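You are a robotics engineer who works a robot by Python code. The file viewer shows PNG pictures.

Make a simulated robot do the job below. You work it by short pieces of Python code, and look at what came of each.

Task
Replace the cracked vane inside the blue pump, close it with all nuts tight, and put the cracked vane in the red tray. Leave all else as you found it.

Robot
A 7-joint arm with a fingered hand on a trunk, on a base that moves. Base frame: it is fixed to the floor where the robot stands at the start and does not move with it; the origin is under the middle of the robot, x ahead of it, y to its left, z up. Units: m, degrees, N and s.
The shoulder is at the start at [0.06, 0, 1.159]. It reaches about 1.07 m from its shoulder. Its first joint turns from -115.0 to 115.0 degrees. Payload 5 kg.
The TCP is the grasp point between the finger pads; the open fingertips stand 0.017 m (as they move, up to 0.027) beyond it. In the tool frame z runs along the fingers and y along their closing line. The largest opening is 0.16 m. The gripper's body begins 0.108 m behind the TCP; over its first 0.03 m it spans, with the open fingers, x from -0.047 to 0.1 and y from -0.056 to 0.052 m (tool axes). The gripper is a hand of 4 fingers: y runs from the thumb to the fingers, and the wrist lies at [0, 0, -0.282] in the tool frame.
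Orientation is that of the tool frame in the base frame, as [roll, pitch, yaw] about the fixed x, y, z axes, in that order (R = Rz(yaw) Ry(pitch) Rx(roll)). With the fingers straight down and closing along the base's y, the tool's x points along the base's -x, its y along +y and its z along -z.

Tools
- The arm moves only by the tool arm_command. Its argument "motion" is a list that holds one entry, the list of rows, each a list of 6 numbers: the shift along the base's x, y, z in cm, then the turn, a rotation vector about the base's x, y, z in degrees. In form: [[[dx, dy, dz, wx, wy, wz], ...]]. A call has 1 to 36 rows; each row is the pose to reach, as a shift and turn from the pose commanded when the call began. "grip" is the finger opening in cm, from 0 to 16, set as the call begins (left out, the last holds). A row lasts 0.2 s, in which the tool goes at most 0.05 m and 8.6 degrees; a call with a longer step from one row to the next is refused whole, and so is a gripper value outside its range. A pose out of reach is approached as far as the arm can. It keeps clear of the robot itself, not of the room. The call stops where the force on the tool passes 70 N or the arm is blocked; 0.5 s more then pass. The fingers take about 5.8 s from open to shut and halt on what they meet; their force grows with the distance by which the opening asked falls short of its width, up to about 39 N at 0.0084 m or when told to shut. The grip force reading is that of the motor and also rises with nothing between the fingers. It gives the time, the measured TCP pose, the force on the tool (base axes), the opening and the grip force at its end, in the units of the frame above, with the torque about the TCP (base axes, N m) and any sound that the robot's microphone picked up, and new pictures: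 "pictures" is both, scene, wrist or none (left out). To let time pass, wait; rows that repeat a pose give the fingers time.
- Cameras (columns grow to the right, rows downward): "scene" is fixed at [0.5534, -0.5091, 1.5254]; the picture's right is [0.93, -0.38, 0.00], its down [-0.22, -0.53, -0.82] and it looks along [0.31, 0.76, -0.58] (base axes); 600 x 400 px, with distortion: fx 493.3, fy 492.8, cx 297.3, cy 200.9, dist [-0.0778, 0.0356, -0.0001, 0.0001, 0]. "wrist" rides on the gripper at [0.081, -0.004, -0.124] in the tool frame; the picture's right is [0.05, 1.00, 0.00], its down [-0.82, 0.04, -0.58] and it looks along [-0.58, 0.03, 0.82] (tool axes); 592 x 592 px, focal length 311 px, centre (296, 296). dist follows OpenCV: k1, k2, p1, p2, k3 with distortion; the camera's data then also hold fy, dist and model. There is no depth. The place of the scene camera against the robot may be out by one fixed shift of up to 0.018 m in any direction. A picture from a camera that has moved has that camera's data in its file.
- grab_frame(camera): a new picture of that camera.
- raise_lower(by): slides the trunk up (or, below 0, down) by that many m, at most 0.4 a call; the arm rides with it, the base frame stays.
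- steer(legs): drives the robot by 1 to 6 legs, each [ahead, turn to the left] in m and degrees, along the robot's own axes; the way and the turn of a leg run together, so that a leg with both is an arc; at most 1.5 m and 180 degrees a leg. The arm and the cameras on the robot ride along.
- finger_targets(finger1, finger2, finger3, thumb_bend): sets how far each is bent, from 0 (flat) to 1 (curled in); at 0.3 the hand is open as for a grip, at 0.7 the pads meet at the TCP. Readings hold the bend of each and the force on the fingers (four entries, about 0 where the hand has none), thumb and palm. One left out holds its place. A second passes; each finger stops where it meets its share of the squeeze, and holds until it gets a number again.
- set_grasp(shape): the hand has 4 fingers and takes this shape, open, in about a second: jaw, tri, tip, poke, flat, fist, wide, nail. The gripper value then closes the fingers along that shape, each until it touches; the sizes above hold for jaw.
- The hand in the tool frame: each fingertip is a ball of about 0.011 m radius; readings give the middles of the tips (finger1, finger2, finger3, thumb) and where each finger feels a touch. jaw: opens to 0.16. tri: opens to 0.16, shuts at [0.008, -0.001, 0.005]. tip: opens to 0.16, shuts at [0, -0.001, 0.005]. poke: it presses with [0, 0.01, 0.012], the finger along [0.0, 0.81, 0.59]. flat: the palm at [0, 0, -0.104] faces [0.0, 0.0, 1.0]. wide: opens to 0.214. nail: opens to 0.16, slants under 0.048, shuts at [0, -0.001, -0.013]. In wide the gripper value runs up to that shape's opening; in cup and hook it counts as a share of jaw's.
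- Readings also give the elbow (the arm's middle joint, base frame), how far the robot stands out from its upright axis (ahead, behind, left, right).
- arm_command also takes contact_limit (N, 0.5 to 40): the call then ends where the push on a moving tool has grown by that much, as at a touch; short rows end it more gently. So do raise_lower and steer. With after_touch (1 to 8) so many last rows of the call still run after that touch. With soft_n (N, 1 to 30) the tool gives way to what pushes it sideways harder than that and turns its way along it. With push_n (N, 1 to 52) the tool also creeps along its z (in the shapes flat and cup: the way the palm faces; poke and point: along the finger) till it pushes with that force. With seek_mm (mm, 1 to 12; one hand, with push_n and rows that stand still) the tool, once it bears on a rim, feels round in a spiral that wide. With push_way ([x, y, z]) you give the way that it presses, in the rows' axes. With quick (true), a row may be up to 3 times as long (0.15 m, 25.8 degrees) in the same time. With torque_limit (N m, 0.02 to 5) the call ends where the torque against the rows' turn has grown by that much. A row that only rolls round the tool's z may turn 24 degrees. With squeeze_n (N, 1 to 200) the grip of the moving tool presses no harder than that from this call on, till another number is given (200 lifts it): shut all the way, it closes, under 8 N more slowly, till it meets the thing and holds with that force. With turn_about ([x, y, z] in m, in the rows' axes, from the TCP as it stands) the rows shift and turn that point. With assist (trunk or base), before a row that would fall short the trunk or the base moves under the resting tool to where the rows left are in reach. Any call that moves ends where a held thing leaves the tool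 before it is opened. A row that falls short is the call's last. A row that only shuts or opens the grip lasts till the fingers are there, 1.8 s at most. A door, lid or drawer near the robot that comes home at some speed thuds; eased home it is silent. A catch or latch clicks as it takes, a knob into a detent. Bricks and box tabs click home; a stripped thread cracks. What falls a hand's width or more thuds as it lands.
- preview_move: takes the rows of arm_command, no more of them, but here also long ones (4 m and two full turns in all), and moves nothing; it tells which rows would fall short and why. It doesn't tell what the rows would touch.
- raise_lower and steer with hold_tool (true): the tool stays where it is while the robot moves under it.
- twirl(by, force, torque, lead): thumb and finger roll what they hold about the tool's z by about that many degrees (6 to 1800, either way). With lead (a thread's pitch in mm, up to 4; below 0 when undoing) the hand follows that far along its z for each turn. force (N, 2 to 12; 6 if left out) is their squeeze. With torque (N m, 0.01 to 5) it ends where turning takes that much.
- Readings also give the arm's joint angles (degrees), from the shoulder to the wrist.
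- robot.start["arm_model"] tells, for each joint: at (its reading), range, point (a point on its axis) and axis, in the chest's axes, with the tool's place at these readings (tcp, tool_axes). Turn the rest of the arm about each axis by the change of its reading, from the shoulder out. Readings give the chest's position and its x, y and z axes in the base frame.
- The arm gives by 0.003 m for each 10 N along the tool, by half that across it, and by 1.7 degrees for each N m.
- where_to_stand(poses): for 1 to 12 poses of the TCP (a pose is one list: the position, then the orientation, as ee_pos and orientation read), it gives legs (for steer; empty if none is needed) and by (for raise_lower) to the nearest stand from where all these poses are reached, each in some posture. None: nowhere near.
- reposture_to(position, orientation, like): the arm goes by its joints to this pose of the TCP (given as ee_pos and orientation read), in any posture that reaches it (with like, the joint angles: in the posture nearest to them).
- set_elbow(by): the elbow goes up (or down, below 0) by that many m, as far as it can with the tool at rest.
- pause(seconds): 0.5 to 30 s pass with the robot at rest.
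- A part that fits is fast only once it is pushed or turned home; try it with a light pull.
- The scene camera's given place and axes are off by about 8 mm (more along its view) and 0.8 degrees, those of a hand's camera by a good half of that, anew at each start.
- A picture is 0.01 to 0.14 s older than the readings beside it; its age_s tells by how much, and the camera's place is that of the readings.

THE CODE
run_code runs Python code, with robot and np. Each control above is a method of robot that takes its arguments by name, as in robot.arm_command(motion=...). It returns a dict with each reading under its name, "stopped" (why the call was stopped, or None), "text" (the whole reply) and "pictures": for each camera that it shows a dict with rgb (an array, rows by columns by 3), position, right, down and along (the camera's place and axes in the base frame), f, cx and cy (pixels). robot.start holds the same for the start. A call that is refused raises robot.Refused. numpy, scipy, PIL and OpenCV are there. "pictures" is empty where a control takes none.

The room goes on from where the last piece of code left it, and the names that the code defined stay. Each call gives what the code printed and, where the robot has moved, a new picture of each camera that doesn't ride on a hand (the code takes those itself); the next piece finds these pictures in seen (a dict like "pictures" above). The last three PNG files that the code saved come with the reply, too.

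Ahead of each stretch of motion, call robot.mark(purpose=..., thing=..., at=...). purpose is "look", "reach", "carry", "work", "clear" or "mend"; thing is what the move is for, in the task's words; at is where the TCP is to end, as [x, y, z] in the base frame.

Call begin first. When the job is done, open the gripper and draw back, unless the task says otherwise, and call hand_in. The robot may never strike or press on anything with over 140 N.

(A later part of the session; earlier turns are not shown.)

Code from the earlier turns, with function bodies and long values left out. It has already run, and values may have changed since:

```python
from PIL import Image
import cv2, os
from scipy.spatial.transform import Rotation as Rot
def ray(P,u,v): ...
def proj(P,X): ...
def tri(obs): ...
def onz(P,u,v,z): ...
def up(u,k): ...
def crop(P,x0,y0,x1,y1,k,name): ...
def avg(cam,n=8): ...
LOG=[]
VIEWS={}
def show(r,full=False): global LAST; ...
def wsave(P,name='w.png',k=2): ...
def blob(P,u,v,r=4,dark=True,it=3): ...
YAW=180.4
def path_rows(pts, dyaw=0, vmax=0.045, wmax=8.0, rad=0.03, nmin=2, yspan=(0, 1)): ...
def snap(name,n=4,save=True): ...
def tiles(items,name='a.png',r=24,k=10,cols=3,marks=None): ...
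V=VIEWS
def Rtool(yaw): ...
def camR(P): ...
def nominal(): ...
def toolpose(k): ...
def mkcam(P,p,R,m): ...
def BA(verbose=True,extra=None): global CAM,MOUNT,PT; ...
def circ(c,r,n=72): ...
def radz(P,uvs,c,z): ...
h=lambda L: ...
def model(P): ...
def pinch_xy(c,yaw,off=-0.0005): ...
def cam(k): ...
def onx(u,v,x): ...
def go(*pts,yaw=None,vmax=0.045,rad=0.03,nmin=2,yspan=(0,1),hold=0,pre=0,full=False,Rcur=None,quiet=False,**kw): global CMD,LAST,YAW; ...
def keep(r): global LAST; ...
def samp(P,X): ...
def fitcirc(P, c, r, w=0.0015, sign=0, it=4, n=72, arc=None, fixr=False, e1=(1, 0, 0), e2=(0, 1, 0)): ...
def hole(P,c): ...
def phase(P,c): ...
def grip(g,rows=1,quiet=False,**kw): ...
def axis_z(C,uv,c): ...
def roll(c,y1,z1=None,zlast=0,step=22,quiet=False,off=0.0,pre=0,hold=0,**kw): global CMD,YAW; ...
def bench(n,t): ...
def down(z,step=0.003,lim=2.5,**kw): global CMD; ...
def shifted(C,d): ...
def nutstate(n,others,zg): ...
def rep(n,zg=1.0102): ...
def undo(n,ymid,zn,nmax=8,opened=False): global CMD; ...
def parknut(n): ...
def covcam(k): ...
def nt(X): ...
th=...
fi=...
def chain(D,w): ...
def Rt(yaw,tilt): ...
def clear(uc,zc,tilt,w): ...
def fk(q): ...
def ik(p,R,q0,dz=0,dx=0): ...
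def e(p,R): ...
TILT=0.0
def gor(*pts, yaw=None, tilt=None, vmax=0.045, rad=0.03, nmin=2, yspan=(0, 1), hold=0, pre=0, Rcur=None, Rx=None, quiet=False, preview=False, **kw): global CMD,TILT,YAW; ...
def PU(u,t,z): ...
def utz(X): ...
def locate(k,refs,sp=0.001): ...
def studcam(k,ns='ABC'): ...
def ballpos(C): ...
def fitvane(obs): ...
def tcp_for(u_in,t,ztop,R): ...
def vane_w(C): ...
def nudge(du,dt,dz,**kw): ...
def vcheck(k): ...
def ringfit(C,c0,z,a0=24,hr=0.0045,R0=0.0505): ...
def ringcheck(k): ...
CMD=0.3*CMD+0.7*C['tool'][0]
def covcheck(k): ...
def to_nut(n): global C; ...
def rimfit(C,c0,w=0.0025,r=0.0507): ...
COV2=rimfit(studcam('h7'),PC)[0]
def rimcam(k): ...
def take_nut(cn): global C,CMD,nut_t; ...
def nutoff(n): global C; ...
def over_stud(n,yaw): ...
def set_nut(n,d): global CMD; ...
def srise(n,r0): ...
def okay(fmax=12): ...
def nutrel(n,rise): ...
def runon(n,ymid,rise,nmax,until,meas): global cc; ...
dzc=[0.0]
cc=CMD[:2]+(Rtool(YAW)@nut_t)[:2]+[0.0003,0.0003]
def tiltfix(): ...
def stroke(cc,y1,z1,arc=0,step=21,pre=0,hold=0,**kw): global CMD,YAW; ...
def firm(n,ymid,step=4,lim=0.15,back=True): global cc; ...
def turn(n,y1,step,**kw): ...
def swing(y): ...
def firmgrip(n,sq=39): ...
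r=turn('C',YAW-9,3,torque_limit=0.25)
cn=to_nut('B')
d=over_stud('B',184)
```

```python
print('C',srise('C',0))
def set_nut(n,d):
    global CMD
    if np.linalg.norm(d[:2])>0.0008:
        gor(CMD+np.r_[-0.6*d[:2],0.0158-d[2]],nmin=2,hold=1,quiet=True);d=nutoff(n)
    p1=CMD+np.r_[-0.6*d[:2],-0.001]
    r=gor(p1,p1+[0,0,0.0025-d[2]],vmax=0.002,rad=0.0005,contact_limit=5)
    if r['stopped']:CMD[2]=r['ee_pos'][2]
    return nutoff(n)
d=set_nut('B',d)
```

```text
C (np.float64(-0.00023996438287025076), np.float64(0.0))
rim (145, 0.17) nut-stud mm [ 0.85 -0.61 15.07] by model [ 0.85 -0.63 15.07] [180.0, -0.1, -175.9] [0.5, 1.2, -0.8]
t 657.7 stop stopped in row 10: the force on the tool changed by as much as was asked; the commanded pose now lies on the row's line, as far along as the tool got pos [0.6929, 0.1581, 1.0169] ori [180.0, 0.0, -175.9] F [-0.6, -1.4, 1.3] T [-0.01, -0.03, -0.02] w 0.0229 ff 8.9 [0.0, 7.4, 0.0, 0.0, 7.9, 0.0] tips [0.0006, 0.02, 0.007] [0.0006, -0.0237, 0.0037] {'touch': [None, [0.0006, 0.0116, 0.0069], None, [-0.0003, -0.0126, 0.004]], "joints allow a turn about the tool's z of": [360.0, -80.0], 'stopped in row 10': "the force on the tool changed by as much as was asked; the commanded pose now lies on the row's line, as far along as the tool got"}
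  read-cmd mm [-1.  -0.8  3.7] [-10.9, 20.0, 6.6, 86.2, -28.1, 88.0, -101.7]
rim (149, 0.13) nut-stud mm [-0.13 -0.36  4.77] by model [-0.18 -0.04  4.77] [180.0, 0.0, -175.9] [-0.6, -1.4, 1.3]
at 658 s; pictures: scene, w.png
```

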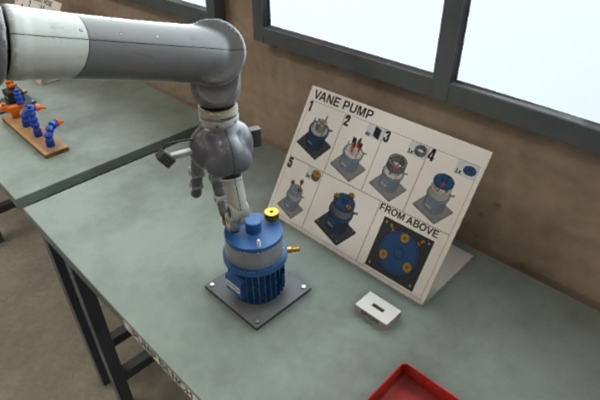

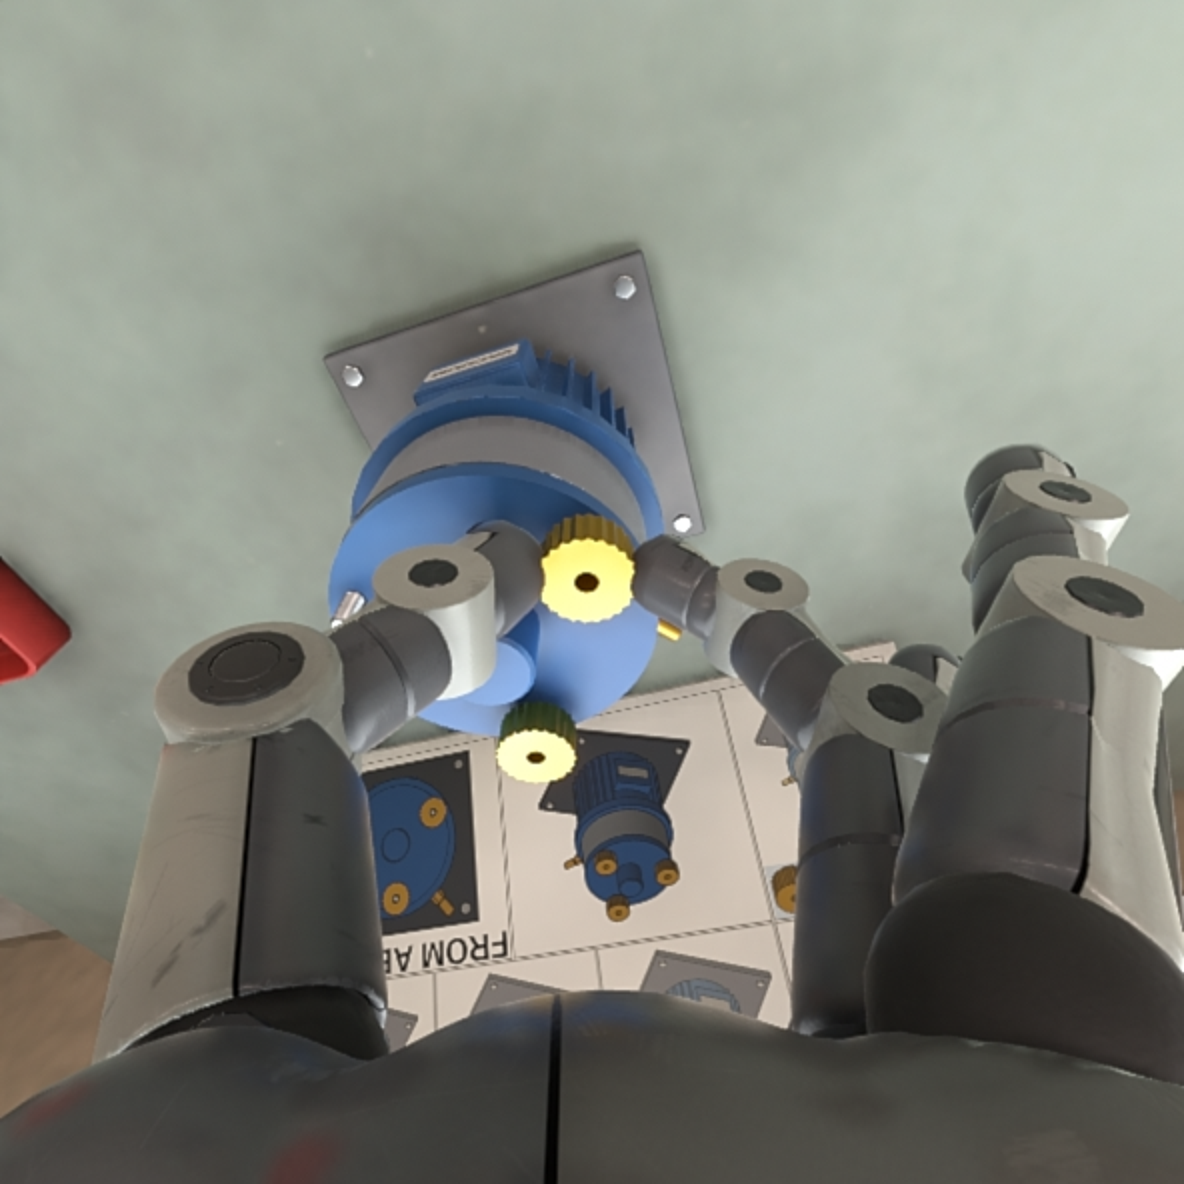

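```python
def runon(n,ymid,hist,nmax,until):
    # hist: scene-camera heights after each stroke; smoothed with the known 0.222 mm a stroke
    global cc
    est=lambda:float(np.mean([h_-0.000222*(len(hist[-10:])-1-j) for j,h_ in enumerate(hist[-10:])]))
    for i in range(nmax):
        rise=est()
        if rise<until:break
        stroke(cc,ymid+40,max(PT[n][2]+rise+0.0014,1.0136)+dzc[0],arc=1,pre=2,grip=3.2)
        if not okay():break
        f1=max(LAST['finger forces']);e1=LAST['ee_pos'][2]-CMD[2]
        grip(2.0,quiet=True,squeeze_n=8)
        if not okay():break
        d,ph0=nutrel(n,rise);e2=LAST['ee_pos'][2]-CMD[2]
        stroke(cc,ymid-41,CMD[2]-0.00025,torque_limit=0.2)
        if not okay():break
        d1,ph1=nutrel(n,rise);h_,du=srise(n,rise);hist.append(h_)
        print(i,LAST['t'],'rise',round(h_*1e3,2),round(est()*1e3,2),round(du,2),'nut-tool',np.round(d*1e3,1),'ph',ph0,ph1,'slip',round((ph1-ph0+81+7.5)%15-7.5,1),LAST['wrist_force'],LAST['wrist_torque'][2],LAST['finger forces'],f1,round(e1*1e3,1))
        cc=cc+0.3*np.clip(d[:2],-0.002,0.002);dzc[0]+=0.2*(np.clip(-(e1+e2)/2,-0.002,0.002)-dzc[0])
        if LAST['gripper_width']<0.018 or abs(du)>0.6:print('check');break
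    return est()
cc=CMD[:2]+(Rtool(YAW)@nut_t)[:2]+[-0.0001,-0.0003];dzc=[0.0]
robot.mark(purpose='work',thing='nut',at=[*cc,1.013])
stroke(cc,103,CMD[2]-0.001,step=12,torque_limit=0.2);show(LAST)
hist=[srise('B',0.004)[0]];print(hist)
if okay(): rise=runon('B',144,hist,17,0.00042)
wsave(V['tmp'])
```

```text
t 659.4 stop None pos [0.6931, 0.1583, 1.0164] ori [-179.9, 0.0, 103.0] F [0.9, 1.5, 3.3] T [0.0, -0.02, 0.03] w 0.023 ff 9.8 [0.1, 8.1, 0.1, 0.1, 7.7, 0.0] tips [-0.0004, 0.0208, 0.006] [-0.0004, -0.0235, 0.0028] {'touch': [None, [-0.0002, 0.0128, 0.0062], None, [0.0002, -0.0117, 0.0031]], "joints allow a turn about the tool's z of": [290.0, -160.0]}
[np.float64(0.0038327030869643804)]
0 664.3 rise 3.55 3.58 -0.25 nut-tool [ 0.5 -0.9 -0.6] ph 14.9 9.1 slip 0.2 [0.0, -0.4, 1.0] 0.06 [0.1, 6.8, 0.1, 0.1, 6.6, 0.1] 0.1 0.4
1 668.9 rise 3.42 3.38 -0.21 nut-tool [ 1.3 -0.3  0.2] ph 8.5 8.6 slip 6.1 [-1.7, 0.6, -1.4] 0.03 [0.0, 5.3, 0.0, 0.0, 6.1, 0.1] 0.1 -0.1
2 673.2 rise 3.27 3.19 -0.12 nut-tool [-0.4 -0.2 -1. ] ph 8.1 3.1 slip 1.0 [-0.9, -0.7, 1.4] 0.05 [0.1, 5.8, 0.0, 0.1, 7.3, 0.0] 0.1 -0.6
3 677.9 rise 3.1 2.99 -0.08 nut-tool [-1.2 -0.4 -0.5] ph 2.2 13.7 slip 2.5 [-2.9, -2.2, 0.0] -0.03 [0.1, 5.5, 0.0, 0.0, 8.7, 0.0] 0.1 -0.2
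4 682.5 rise 2.92 2.79 -0.09 nut-tool [-0.1  0.2 -0.6] ph 12.6 9.2 slip 2.6 [-0.8, -1.2, 0.5] 0.05 [0.0, 6.8, 0.1, 0.1, 7.4, 0.1] 0.1 -0.8
5 687.2 rise 2.6 2.58 -0.1 nut-tool [ 0.6  0.3 -0.6] ph 8.6 3.3 slip 0.7 [-0.6, 1.1, 0.0] 0.01 [0.0, 5.6, 0.0, 0.1, 6.5, 0.0] 0.1 -0.1
6 691.9 rise 2.23 2.34 -0.08 nut-tool [ 0.5 -0.6 -1.4] ph 3.2 14.8 slip 2.6 [0.0, -1.5, -0.2] 0.02 [0.0, 6.0, 0.0, 0.0, 7.0, 0.1] 0.1 -0.2
7 696.5 rise 1.97 2.1 -0.19 nut-tool [ 1.3  0.4 -1.1] ph 14.5 10.9 slip 2.4 [-1.2, 2.4, -1.2] 0.03 [0.1, 6.0, 0.1, 0.0, 7.0, 0.1] 0.1 -0.5
8 701.2 rise 1.67 1.86 -0.11 nut-tool [-0.  -0.1 -0.2] ph 10.0 4.3 slip 0.3 [-1.6, -1.1, 0.5] 0.07 [0.1, 8.3, 0.1, 0.0, 7.4, 0.0] 0.2 -0.3
9 705.8 rise 1.52 1.63 -0.06 nut-tool [-0.1 -0.2 -0.6] ph 4.0 3.3 slip 5.3 [-1.9, -0.4, 0.5] 0.02 [0.0, 4.8, 0.0, 0.0, 7.6, 0.0] 0.1 -1.4
10 710.5 rise 1.32 1.4 -0.03 nut-tool [-0.6 -0.6 -0.4] ph 2.7 13.2 slip 1.5 [-2.7, -3.1, 0.9] 0.03 [0.0, 5.4, 0.0, 0.0, 8.5, 0.1] 0.6 -2.0
11 715.4 rise 1.13 1.17 -0.01 nut-tool [-0.2  0.1 -2.2] ph 13.1 6.9 slip -0.2 [-1.9, -0.1, -0.2] 0.01 [0.0, 6.0, 0.1, 0.0, 6.8, 0.0] 0.1 -1.5
12 720.1 rise 0.97 0.94 -0.07 nut-tool [ 1.3  0.1 -2.3] ph 5.6 6.9 slip 7.3 [-0.5, 2.0, -0.4] 0.03 [0.1, 6.2, 0.0, 0.1, 6.1, 0.0] 0.1 -1.3
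13 724.9 rise 0.89 0.72 -0.05 nut-tool [-0.   0.1 -1.8] ph 6.2 1.7 slip 1.5 [-0.3, 0.9, 0.6] 0.01 [0.0, 5.7, 0.0, 0.0, 5.5, 0.0] 0.1 -1.0
14 729.5 rise 0.54 0.48 -0.05 nut-tool [-0.5  0.6 -4. ] ph 1.0 11.8 slip 1.8 [-1.3, -0.8, 3.1] 0.04 [0.0, 6.0, 0.1, 0.1, 7.8, 0.1] 0.1 -0.5
15 734.2 rise 0.3 0.25 -0.12 nut-tool [-0.5 -0.3 -2.7] ph 11.6 8.3 slip 2.7 [-2.8, -0.5, 0.7] -0.01 [0.0, 5.3, 0.0, 0.1, 8.0, 0.0] 0.1 -0.6
at 734 s; pictures: scene, w.png
```

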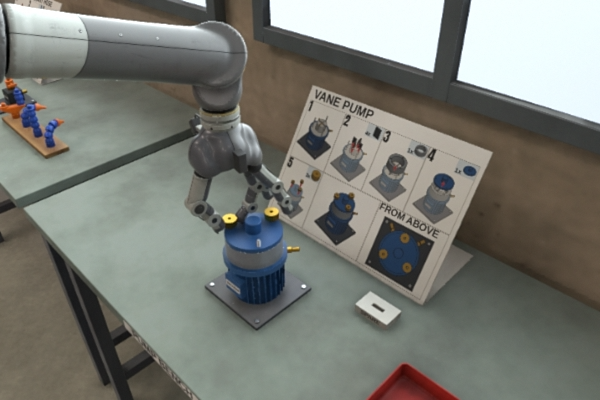

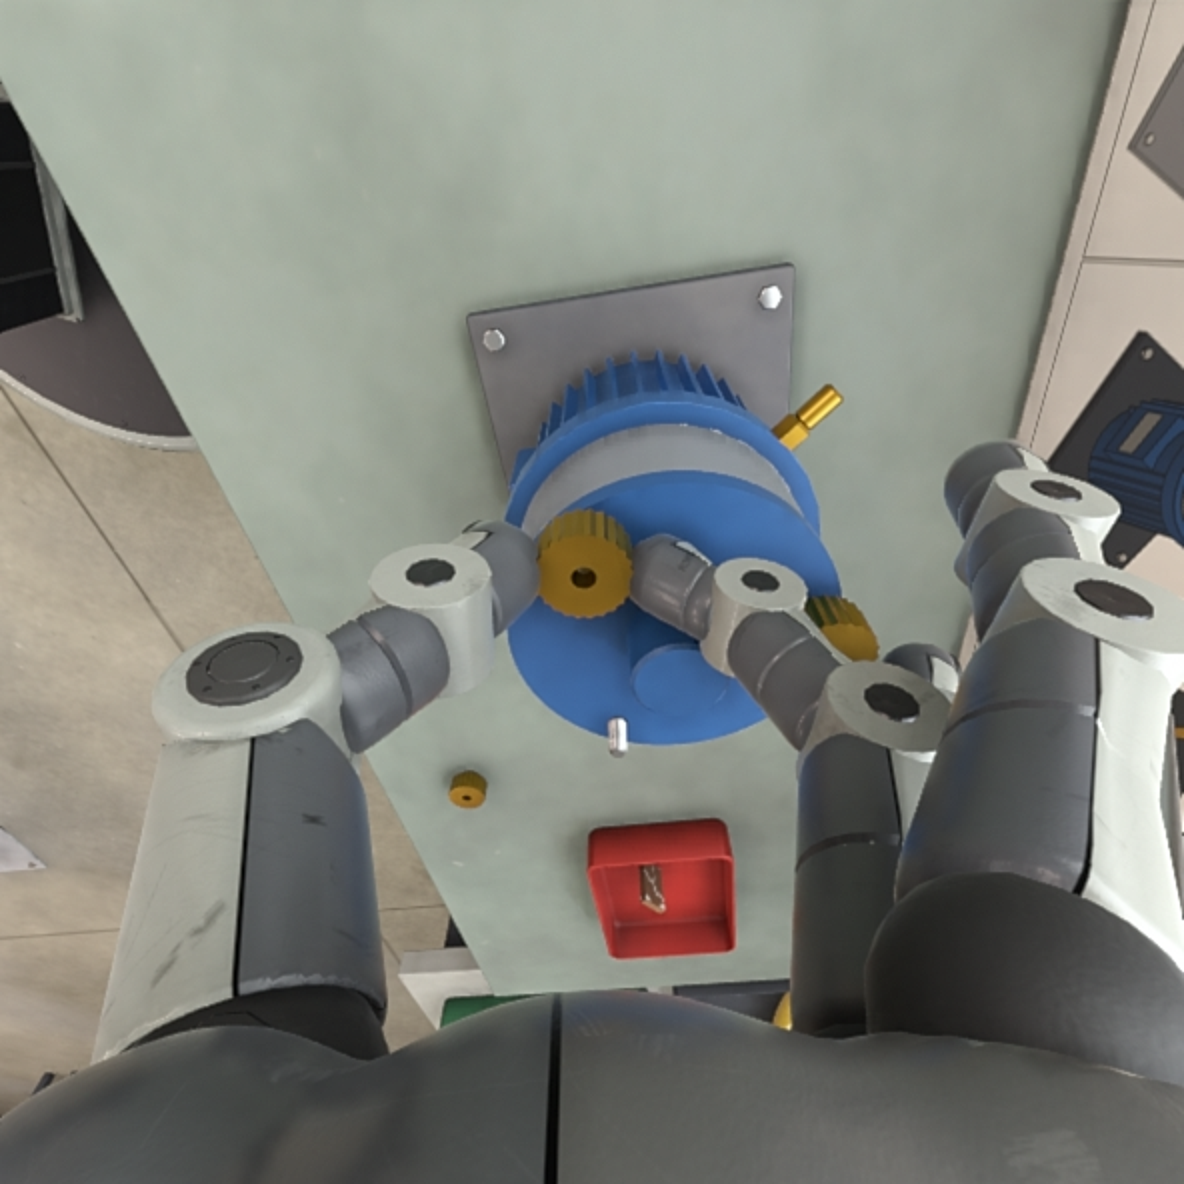

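```python
def firmstroke(n,ymid,step,first=False,lim=0.2):
    if first: stroke(cc,ymid+40,1.0142+0.5*dzc[0],arc=1,pre=2,grip=3.2);ok=okay()
    else: ok=swing(ymid+40)
    if ok and firmgrip(n): return bool(turn(n,ymid-39,step,torque_limit=lim)['stopped'])
s_=firmstroke('B',144,5,True);print(s_,srise('B',0))
if s_ is False: s_=firmstroke('B',144,4);print(s_,srise('B',0))
```

```text
grip 39.2 [0.1, 34.0, 0.1, 0.0, 37.7, 0.1] [-0.5  0.4 -1.6] 6.9 [None, [0.0003, 0.0134, 0.0047], None, [0.001, -0.0129, 0.0043]] [0.6932, 0.1562, 1.0118] [-0.7, -1.9, -0.3]
yaw 105 [-179.9, 0.4, 104.7] ph 3.1 [ 0.2  0.2 -1.8] T [0.0, -0.08, 0.03] [-3.8, -5.2, -2.0] [0.0, 33.1, 0.0, 0.0, 37.9, 0.0] []
False (np.float64(4.330737951374372e-05), np.float64(-0.0700000000000216))
grip 38.8 [0.0, 35.1, 0.0, 0.0, 33.9, 0.0] [-1.9 -0.2 -1.2] 2.0 [None, [0.0017, 0.0132, 0.0053], None, [0.0014, -0.0131, 0.0035]] [0.6943, 0.1578, 1.0116] [3.2, 1.3, -0.4]
yaw 105 [179.7, -0.1, 105.3] ph 1.0 [-1.3  1.8 -1.4] T [0.01, -0.09, 0.04] [-2.2, -3.5, 0.5] [0.1, 31.4, 0.0, 0.1, 35.7, 0.0] []
False (np.float64(-8.66147590274259e-05), np.float64(0.009999999999990905))
at 753 s; pictures: scene
```

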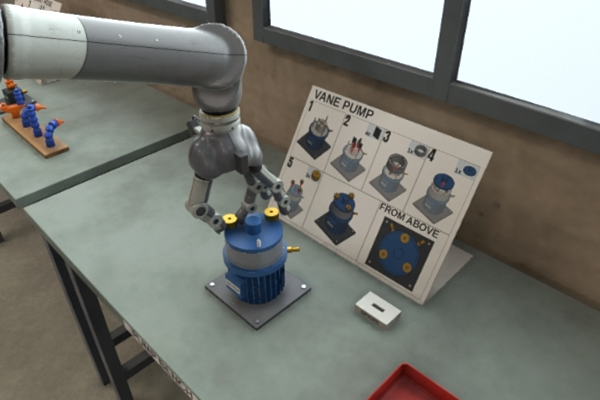

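```python
s_=firmstroke('B',144,3);print(s_)
```

```text
grip 39.1 [0.0, 33.4, 0.0, 0.0, 35.3, 0.0] [-0.3  0.1 -2.5] 0.8 [None, [0.0002, 0.0126, 0.0051], None, [0.0004, -0.0126, 0.003]] [0.6948, 0.1572, 1.0131] [-0.3, -1.6, -0.2]
t 766.9 stop stopped in row 22: the torque grew by the amount asked; the commanded pose is now the measured one pos [0.6921, 0.1571, 1.012] ori [179.8, 0.0, 123.8] F [-1.1, -1.7, -0.2] T [0.06, -0.02, 0.11] w 0.0226 ff 38.8 [0.0, 34.5, 0.0, 0.0, 36.5, 0.0] tips [0.0004, 0.0196, 0.0053] [0.0002, -0.0216, 0.0025] {'touch': [None, [-0.0002, 0.0132, 0.0043], None, [0.0001, -0.013, 0.0032]], "joints allow a turn about the tool's z of": [310.0, -140.0], 'stopped in row 22': 'the torque grew by the amount asked; the commanded pose is now the measured one'}
yaw 123.8 [179.8, 0.0, 123.8] ph 4.0 [-0.4  0.6 -1.8] T [0.06, -0.02, 0.11] [-1.1, -1.7, -0.2] [0.0, 34.5, 0.0, 0.0, 36.5, 0.0] []
True
at 767 s; pictures: scene
```

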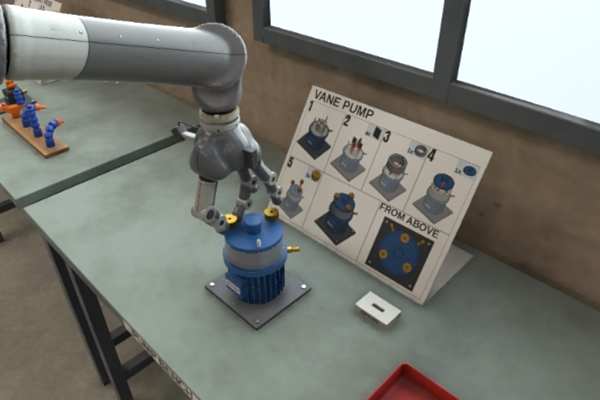

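```python
r=turn('B',YAW-10,2.5,torque_limit=0.4)
if not r['stopped'] and okay(): r=turn('B',104.5,2.5,torque_limit=0.3)
print(srise('B',0));wsave(V['tmp'])
```

```text
yaw 113.8 [179.7, 0.0, 113.9] ph 11.4 [-0.3  0.6 -2. ] T [0.04, -0.07, 0.29] [-0.8, -1.3, -0.2] [0.0, 34.9, 0.1, 0.0, 36.7, 0.0] []
yaw 104.5 [179.9, -0.2, 105.0] ph 3.6 [-0.1  0.4 -2.1] T [0.04, -0.06, 0.31] [0.0, -0.2, 0.2] [0.0, 36.2, 0.0, 0.1, 36.4, 0.0] []
(np.float64(-0.0003031516565960214), np.float64(0.03999999999999204))
at 769 s; pictures: scene, w.png
```

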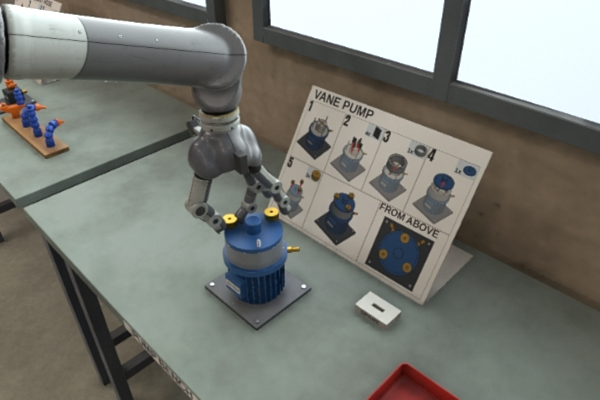

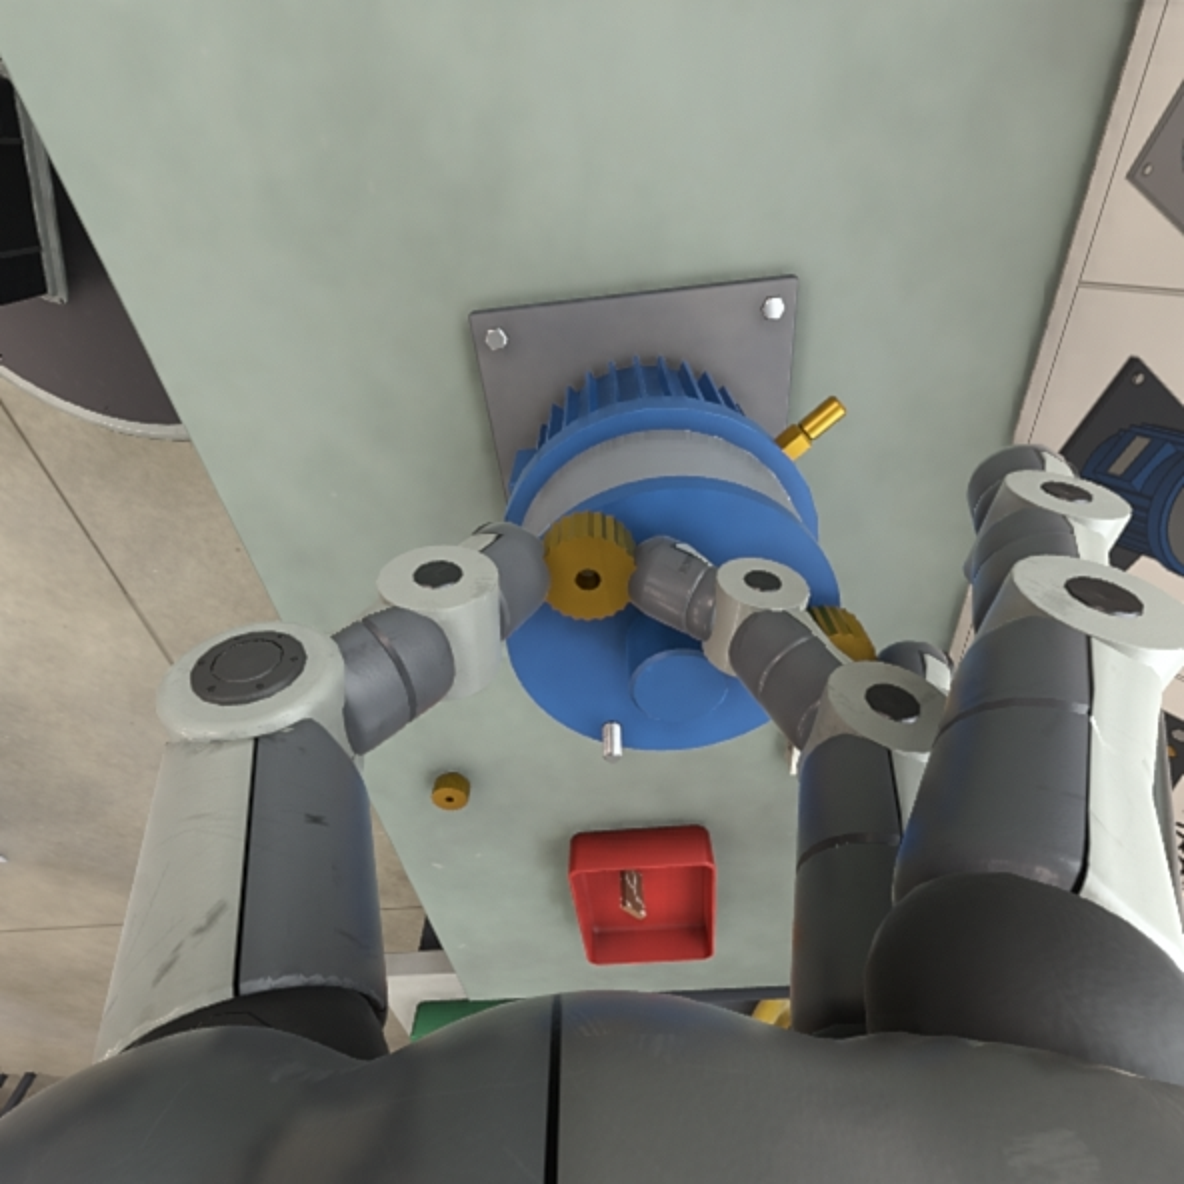

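```python
print(CMD,YAW,TILT); show(LAST)
robot.mark(purpose='clear',thing='nut',at=[*CMD[:2],1.06])
grip(3.4,quiet=True)
show(LAST)
if LAST['gripper_width']>0.029 and okay():
    cn=to_nut('A')
    show(LAST)
```

```text
[0.6942 0.1587 1.0144] 104.5 0
t 769.3 stop None pos [0.6917, 0.1569, 1.0119] ori [179.9, -0.2, 105.0] F [0.0, -0.2, 0.2] T [0.04, -0.06, 0.31] w 0.0226 ff 38.6 [0.0, 36.2, 0.0, 0.1, 36.4, 0.0] tips [-0.0005, 0.0196, 0.0049] [0.0008, -0.0212, 0.0032] {'touch': [None, [0.0004, 0.0127, 0.0051], None, [0.0011, -0.0126, 0.0033]], "joints allow a turn about the tool's z of": [290.0, -160.0]}
t 770.8 stop None pos [0.6918, 0.1571, 1.012] ori [-180.0, -0.1, 104.4] F [0.4, 0.8, 1.0] T [-0.01, -0.03, -0.04] w 0.0335 ff 0.1 [0.0, 1.1, 0.1, 0.1, 0.1, 0.0] tips [0.0012, 0.0264, 0.0061] [-0.0001, -0.0294, 0.0039] {'mean force': [-0.23, -0.38, 0.38], 'touch': [None, [-0.0023, 0.0239, 0.0182], None, None], "joints allow a turn about the tool's z of": [290.0, -160.0]}
((np.float64(297.4770381970202), np.float64(268.089787850676)), array([ 0.6864, -0.1419,  0.868 ]), np.float64(0.002921365445465282), np.float64(0.05595223588227742)) [ 0.6849 -0.1436  0.8909] [180.0, 0.0, 113.6]
t 773.9 stop None pos [0.6848, -0.1429, 0.8914] ori [180.0, 0.0, 113.6] F [-0.1, -0.2, 0.1] T [-0.02, -0.01, -0.02] w 0.0347 ff 0.1 [0.1, 0.0, 0.0, 0.0, 0.0, 0.0] tips [-0.0001, 0.0274, 0.0063] [0.0005, -0.0308, 0.0039] {"joints allow a turn about the tool's z of": [330.0, -120.0]}
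at 774 s; pictures: scene, w.png
```

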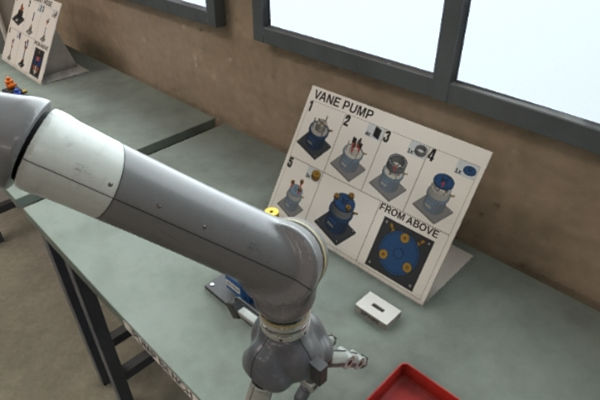

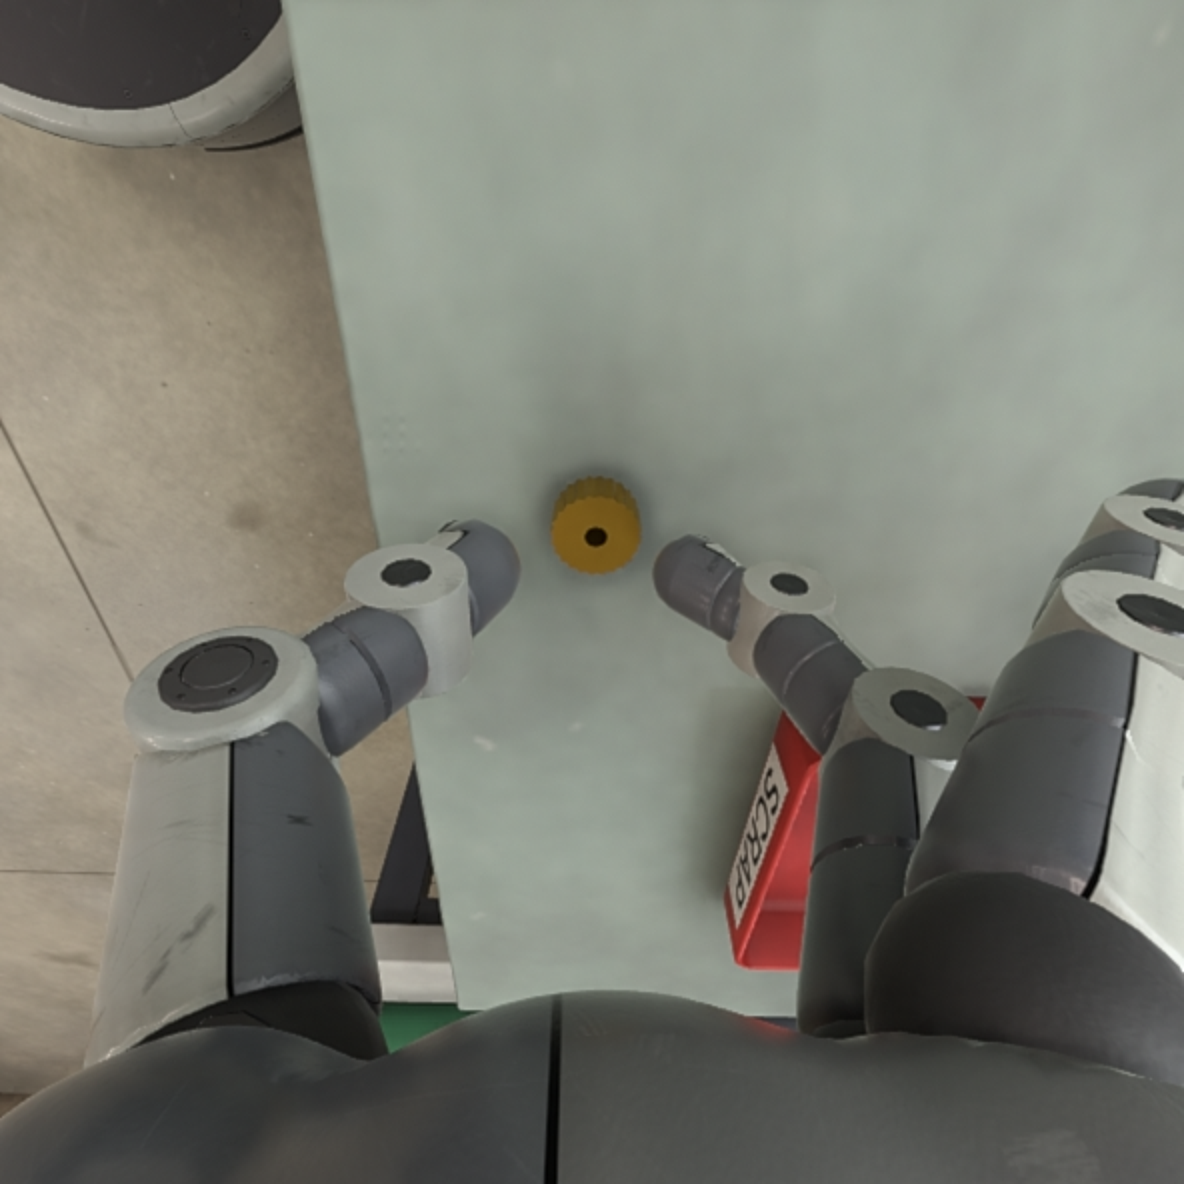

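```python
take_nut(cn)
print(nut_t)
d=over_stud('A',124)
show(LAST)
```

```text
nut-tool [-1.0985 -1.6795 -1.1932] [0.0, 0.4, 0.0, 0.0, 0.0, 0.0]
held [ 1.7198  2.1323 -0.7482] [0.0, 1.2, 0.0, 0.1, 1.2, 0.0] 0.0178 [None, [0.0, 0.0079, 0.0032], None, [-0.0012, -0.0098, 0.002]]
Traceback (most recent call last):
  File "code100", line 1, in <module>
    take_nut(cn)
    ~~~~~~~~^^^^
  File "code75", line 24, in take_nut
    assert LAST['finger_force']>5 and LAST['gripper_width']>0.019
           ^^^^^^^^^^^^^^^^^^^^^^^^^^^^^^^^^^^^^^^^^^^^^^^^^^^^^^
AssertionError
at 777 s; pictures: scene
```

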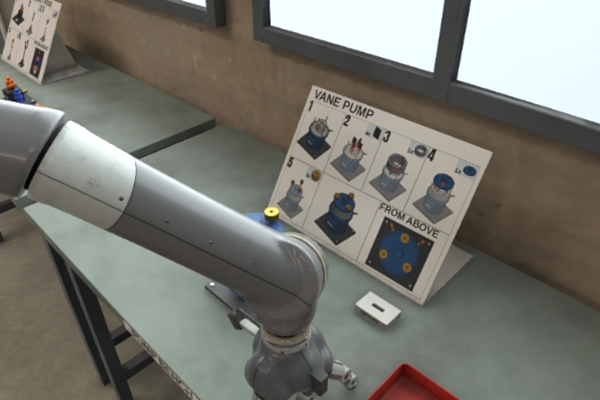

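```python
show(LAST);print(CMD)
snap('tmp',4);C=cam('tmp');print(C['tool'][0]);print(hole(C,cn))
tiles([(VIEWS['tmp'],296,290)],r=60,k=8,cols=1)
for L in LOG[-4:]: print(L['t'],L['ee_pos'],L['gripper_width'],L['finger forces'],L.get('touch'),L['wrist_force'])
print(LAST['text'])
```

```text
t 777.2 stop None pos [0.686, -0.1443, 0.8686] ori [-180.0, -0.2, 114.1] F [-0.5, -0.1, -0.5] T [-0.02, -0.01, -0.01] w 0.0178 ff 1.0 [0.0, 1.2, 0.0, 0.1, 1.2, 0.0] tips [0.0004, 0.0164, 0.006] [0.0015, -0.0216, 0.004] {'mean force': [0.18, 0.21, 0.1], 'touch': [None, [0.0, 0.0079, 0.0032], None, [-0.0012, -0.0098, 0.002]], "joints allow a turn about the tool's z of": [330.0, -140.0]}
[ 0.6857 -0.1431  0.8706]
[ 0.6861 -0.1439  0.8687]
((np.float64(297.40448083356875), np.float64(289.2884520591625)), array([ 0.6872, -0.1416,  0.868 ]), np.float64(0.003417843644184), np.float64(0.6261526425239066))
773.9 [0.6848, -0.1429, 0.8914] 0.0347 [0.1, 0.0, 0.0, 0.0, 0.0, 0.0] None [-0.1, -0.2, 0.1]
775.1 [0.6856, -0.1419, 0.8697] 0.031 [0.0, 0.4, 0.0, 0.0, 0.0, 0.0] [None, [-0.0026, 0.0234, 0.0152], None, None] [-0.3, 0.4, 0.3]
777.2 [0.686, -0.1443, 0.8686] 0.0178 [0.0, 1.2, 0.0, 0.1, 1.2, 0.0] [None, [0.0, 0.0079, 0.0032], None, [-0.0012, -0.0098, 0.002]] [-0.5, -0.1, -0.5]
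777.2 [0.686, -0.1443, 0.8686] 0.0178 [0.0, 1.2, 0.0, 0.1, 1.2, 0.0] [None, [0.0, 0.0079, 0.0032], None, [-0.0012, -0.0098, 0.002]] [-0.5, -0.1, -0.5]
t: 777.2
ee_pos: [0.686, -0.1443, 0.8686]
orientation: [-180.0, -0.2, 114.1]
wrist_force: [-0.5, -0.1, -0.5]
mean force: [0.18, 0.21, 0.1]
wrist_torque: [-0.02, -0.01, -0.01]
gripper_width: 0.0178
finger_force: 1.0
shape: tip
bend: [0.18, 0.67, 0.18, 0.65]
finger forces: [0.0, 1.2, 0.0, 0.1, 1.2, 0.0]
fingertips: [[0.0296, 0.1051, -0.0012], [0.0004, 0.0164, 0.006], [-0.0294, 0.1064, -0.0003], [0.0015, -0.0216, 0.004]]
touch: [-, [0.0, 0.0079, 0.0032], -, [-0.0012, -0.0098, 0.002]]
joint angles: [8.6, 26.5, -9.0, 99.7, -12.2, 63.5, -60.6]
elbow: [0.3632, -0.0345, 1.3467]
joints allow a turn about the tool's z of: [330.0, -140.0]
trunk travel left (down, up): [-0.629, 0.361]
robot x, y, heading: [0.0952, 0.001, 0.2]
stands out: [0.713, 0.302, 0.345, 0.345]
chest position: [0.0973, -0.001, 1.0201]
chest axes: [[1.0, 0.0073, 0.0], [-0.0073, 1.0, 0.0], [0.0, 0.0, 1.0]]
at 777 s; pictures: w.png, a.png
```

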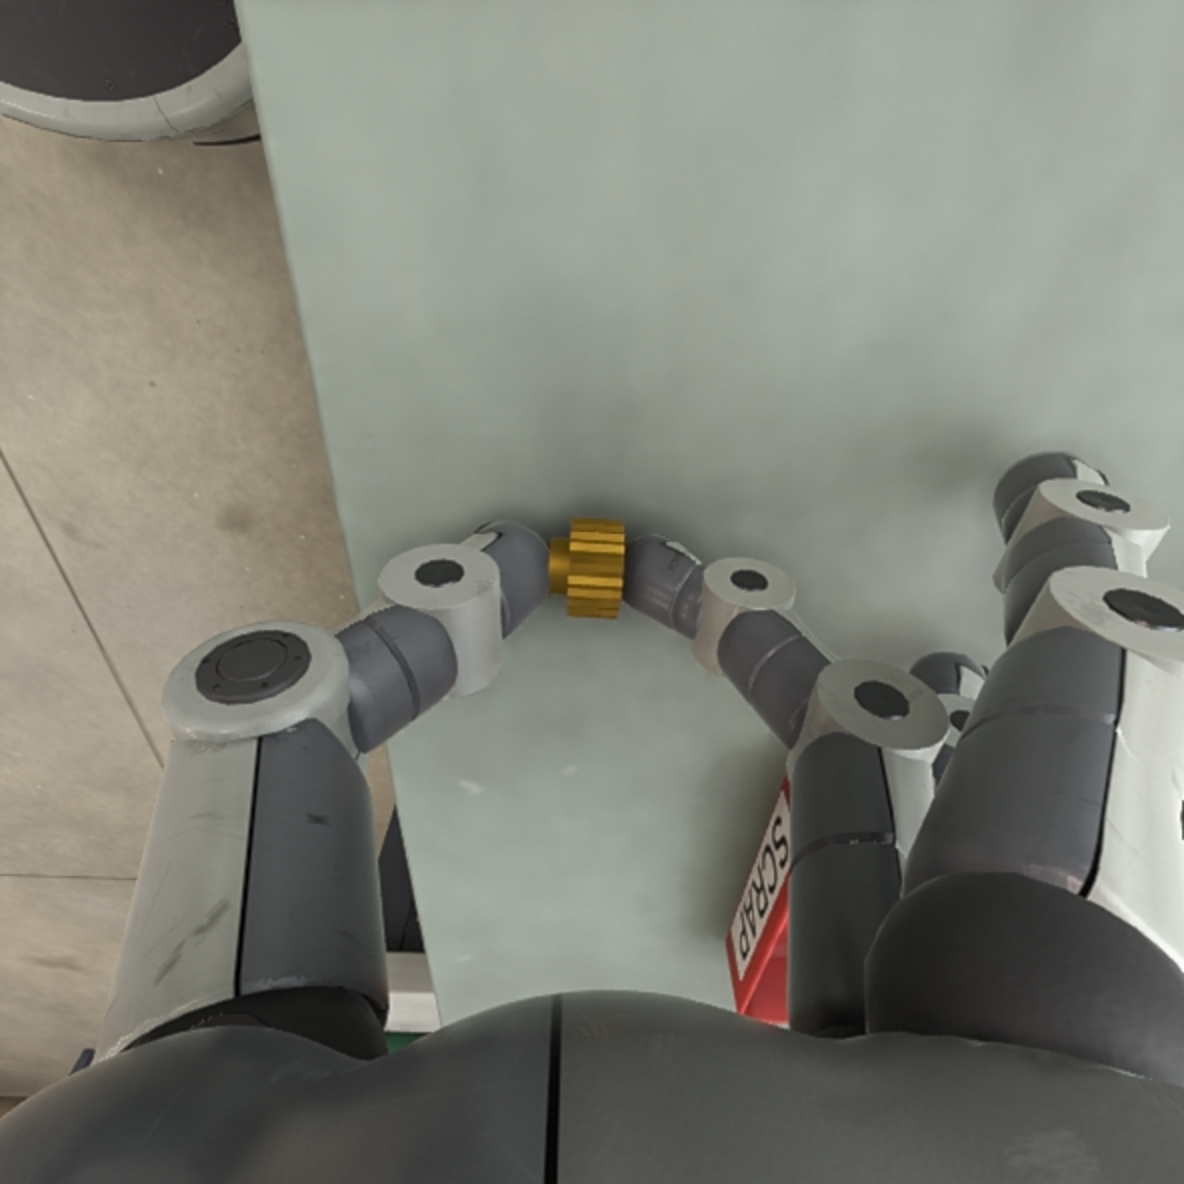

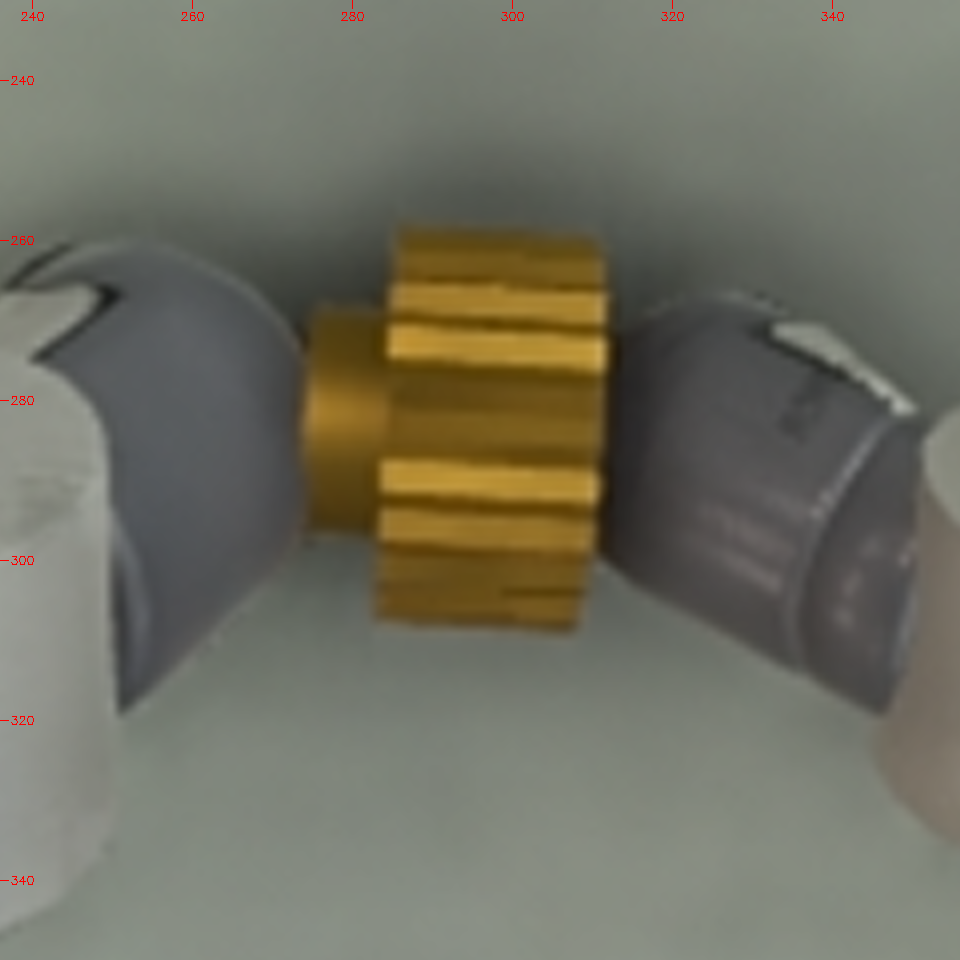

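```python
C=cam('tmp')
print('edge',[onz(C,u/2,v/2,0.85) for u,v in [(234,0),(290,270),(343,530),(430,950)]])
print('tray',[onz(C,u/2,v/2,z) for u,v,z in [(730,930,0.85),(785,752,0.85),(750,1015,0.885)]])
def topdown(P,x0=0.5,x1=1.05,y0=-0.5,y1=0.3,s=1000,z=0.85):
    ys,xs=np.meshgrid(np.linspace(y1,y0,int((y1-y0)*s)),np.linspace(x1,x0,int((x1-x0)*s)))
    X=np.c_[xs.ravel(),ys.ravel(),np.full(xs.size,z)];uv=proj(P,X).astype(np.float32);uv[(X-P['position'])@P['along']<0.01]=-10
    im=cv2.remap(P['rgb'],uv[:,0].reshape(xs.shape),uv[:,1].reshape(xs.shape),cv2.INTER_LINEAR)
    for x in np.arange(x0,x1,0.1): r=int((x1-x)*s);cv2.line(im,(0,r),(im.shape[1],r),(0,0,255),1);cv2.putText(im,'%.1f'%x,(2,r-2),0,0.4,(255,255,0),1)
    for y in np.arange(y0,y1,0.1): c=int((y1-y)*s);cv2.line(im,(c,0),(c,im.shape[0]),(0,0,255),1);cv2.putText(im,'%.1f'%y,(c+2,12),0,0.4,(255,255,0),1)
    return im
ims=[topdown(C),topdown(CAM['S'])]
for k in ['t1','s1']:
    try: ims.append(topdown(cam(k)))
    except Exception as ex: print(k,ex);ims.append(ims[0]*0)
Image.fromarray(np.vstack([np.hstack(ims[:2]),np.hstack(ims[2:])])).save('a.png')
```

```text
edge [array([ 0.5825, -0.0744,  0.85  ]), array([ 0.5998, -0.1123,  0.85  ]), array([ 0.6255, -0.1693,  0.85  ]), array([ 0.7215, -0.3801,  0.85  ])]
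tray [array([ 0.8394, -0.2983,  0.85  ]), array([ 0.7859, -0.1869,  0.85  ]), array([ 0.8411, -0.2973,  0.885 ])]
at 777 s; pictures: a.png
```

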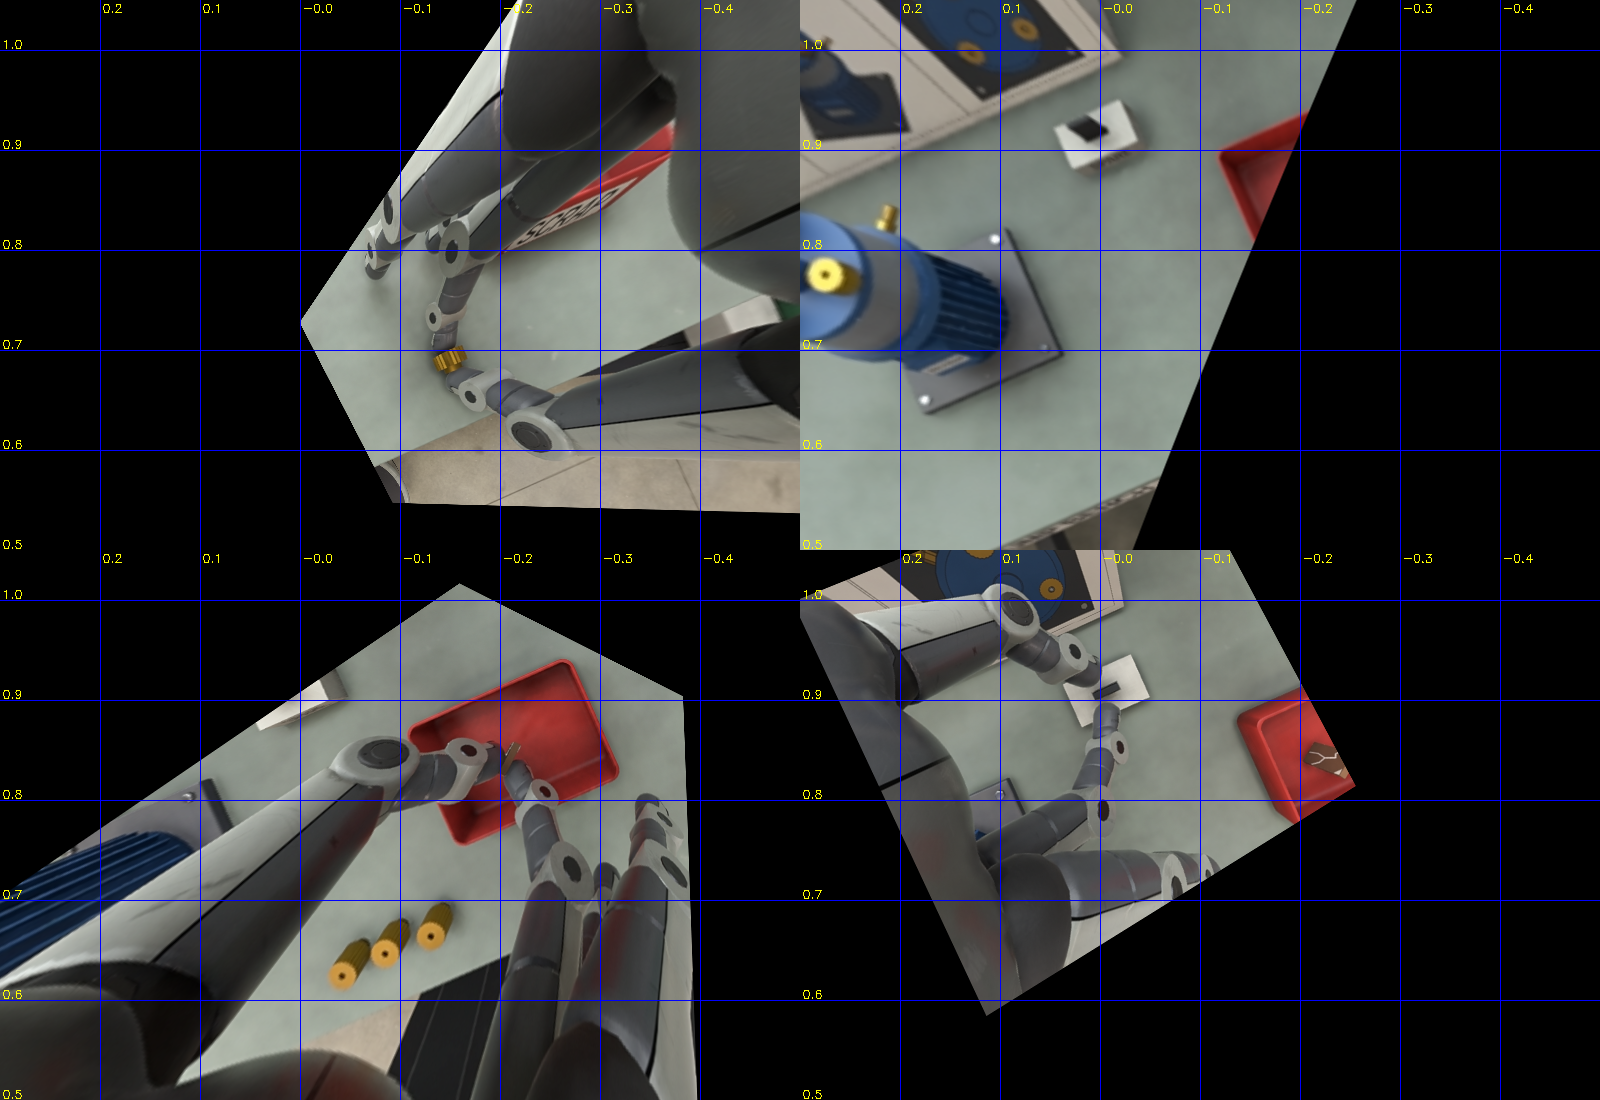

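```python
print(th,fi,COV2)
def rows_to(poses):
    R0=Rt(YAW,TILT);return [[*(100*(np.array(p)-CMD)).tolist(),*Rot.from_matrix(Rt(y,t)@R0.T).as_rotvec(degrees=True).tolist()] for p,y,t in poses]
q=CMD.copy();A=PT['A']
print(robot.preview_move(motion=[rows_to([(q,70,0),(q,28,0),(q+[0,0,0.02],-15,10),(q,-62,40),(q+[0,0,0.06],-50,25),(q+[0,0.03,0.16],0,-5),(A+[0,-0.08,0.05],40,-35),(A+[0,0,0.04],84,-50),(A+[0,0,0.005],84,-50),(A+[0,0,0.008],124,0)])])['text'])
```

```text
{0.0345: [array([ 0.    , -0.0295,  0.004 ]), array([ 0.013 , -0.039 , -0.0162]), array([ 0.016 , -0.0603, -0.0521])], 0.0026: [array([ 0.    , -0.0122,  0.004 ]), array([ 0.013 , -0.0236, -0.0157]), array([ 0.016 , -0.049 , -0.0485])]} {0.0345: [array([0.    , 0.0274, 0.006 ]), array([ 0.011 ,  0.0443, -0.0119]), array([ 0.0135,  0.0561, -0.052 ])], 0.0026: [array([0.    , 0.0141, 0.007 ]), array([ 0.011 ,  0.0328, -0.0104]), array([ 0.0135,  0.0478, -0.0491])]} [0.7279 0.1317]
every row is in reach
fingertips at the last pose, as now bent (base frame): [[0.793, 0.173, 1.017], [0.737, 0.099, 1.01], [0.828, 0.124, 1.017], [0.706, 0.077, 1.012]]
at 777 s; pictures: scene
```

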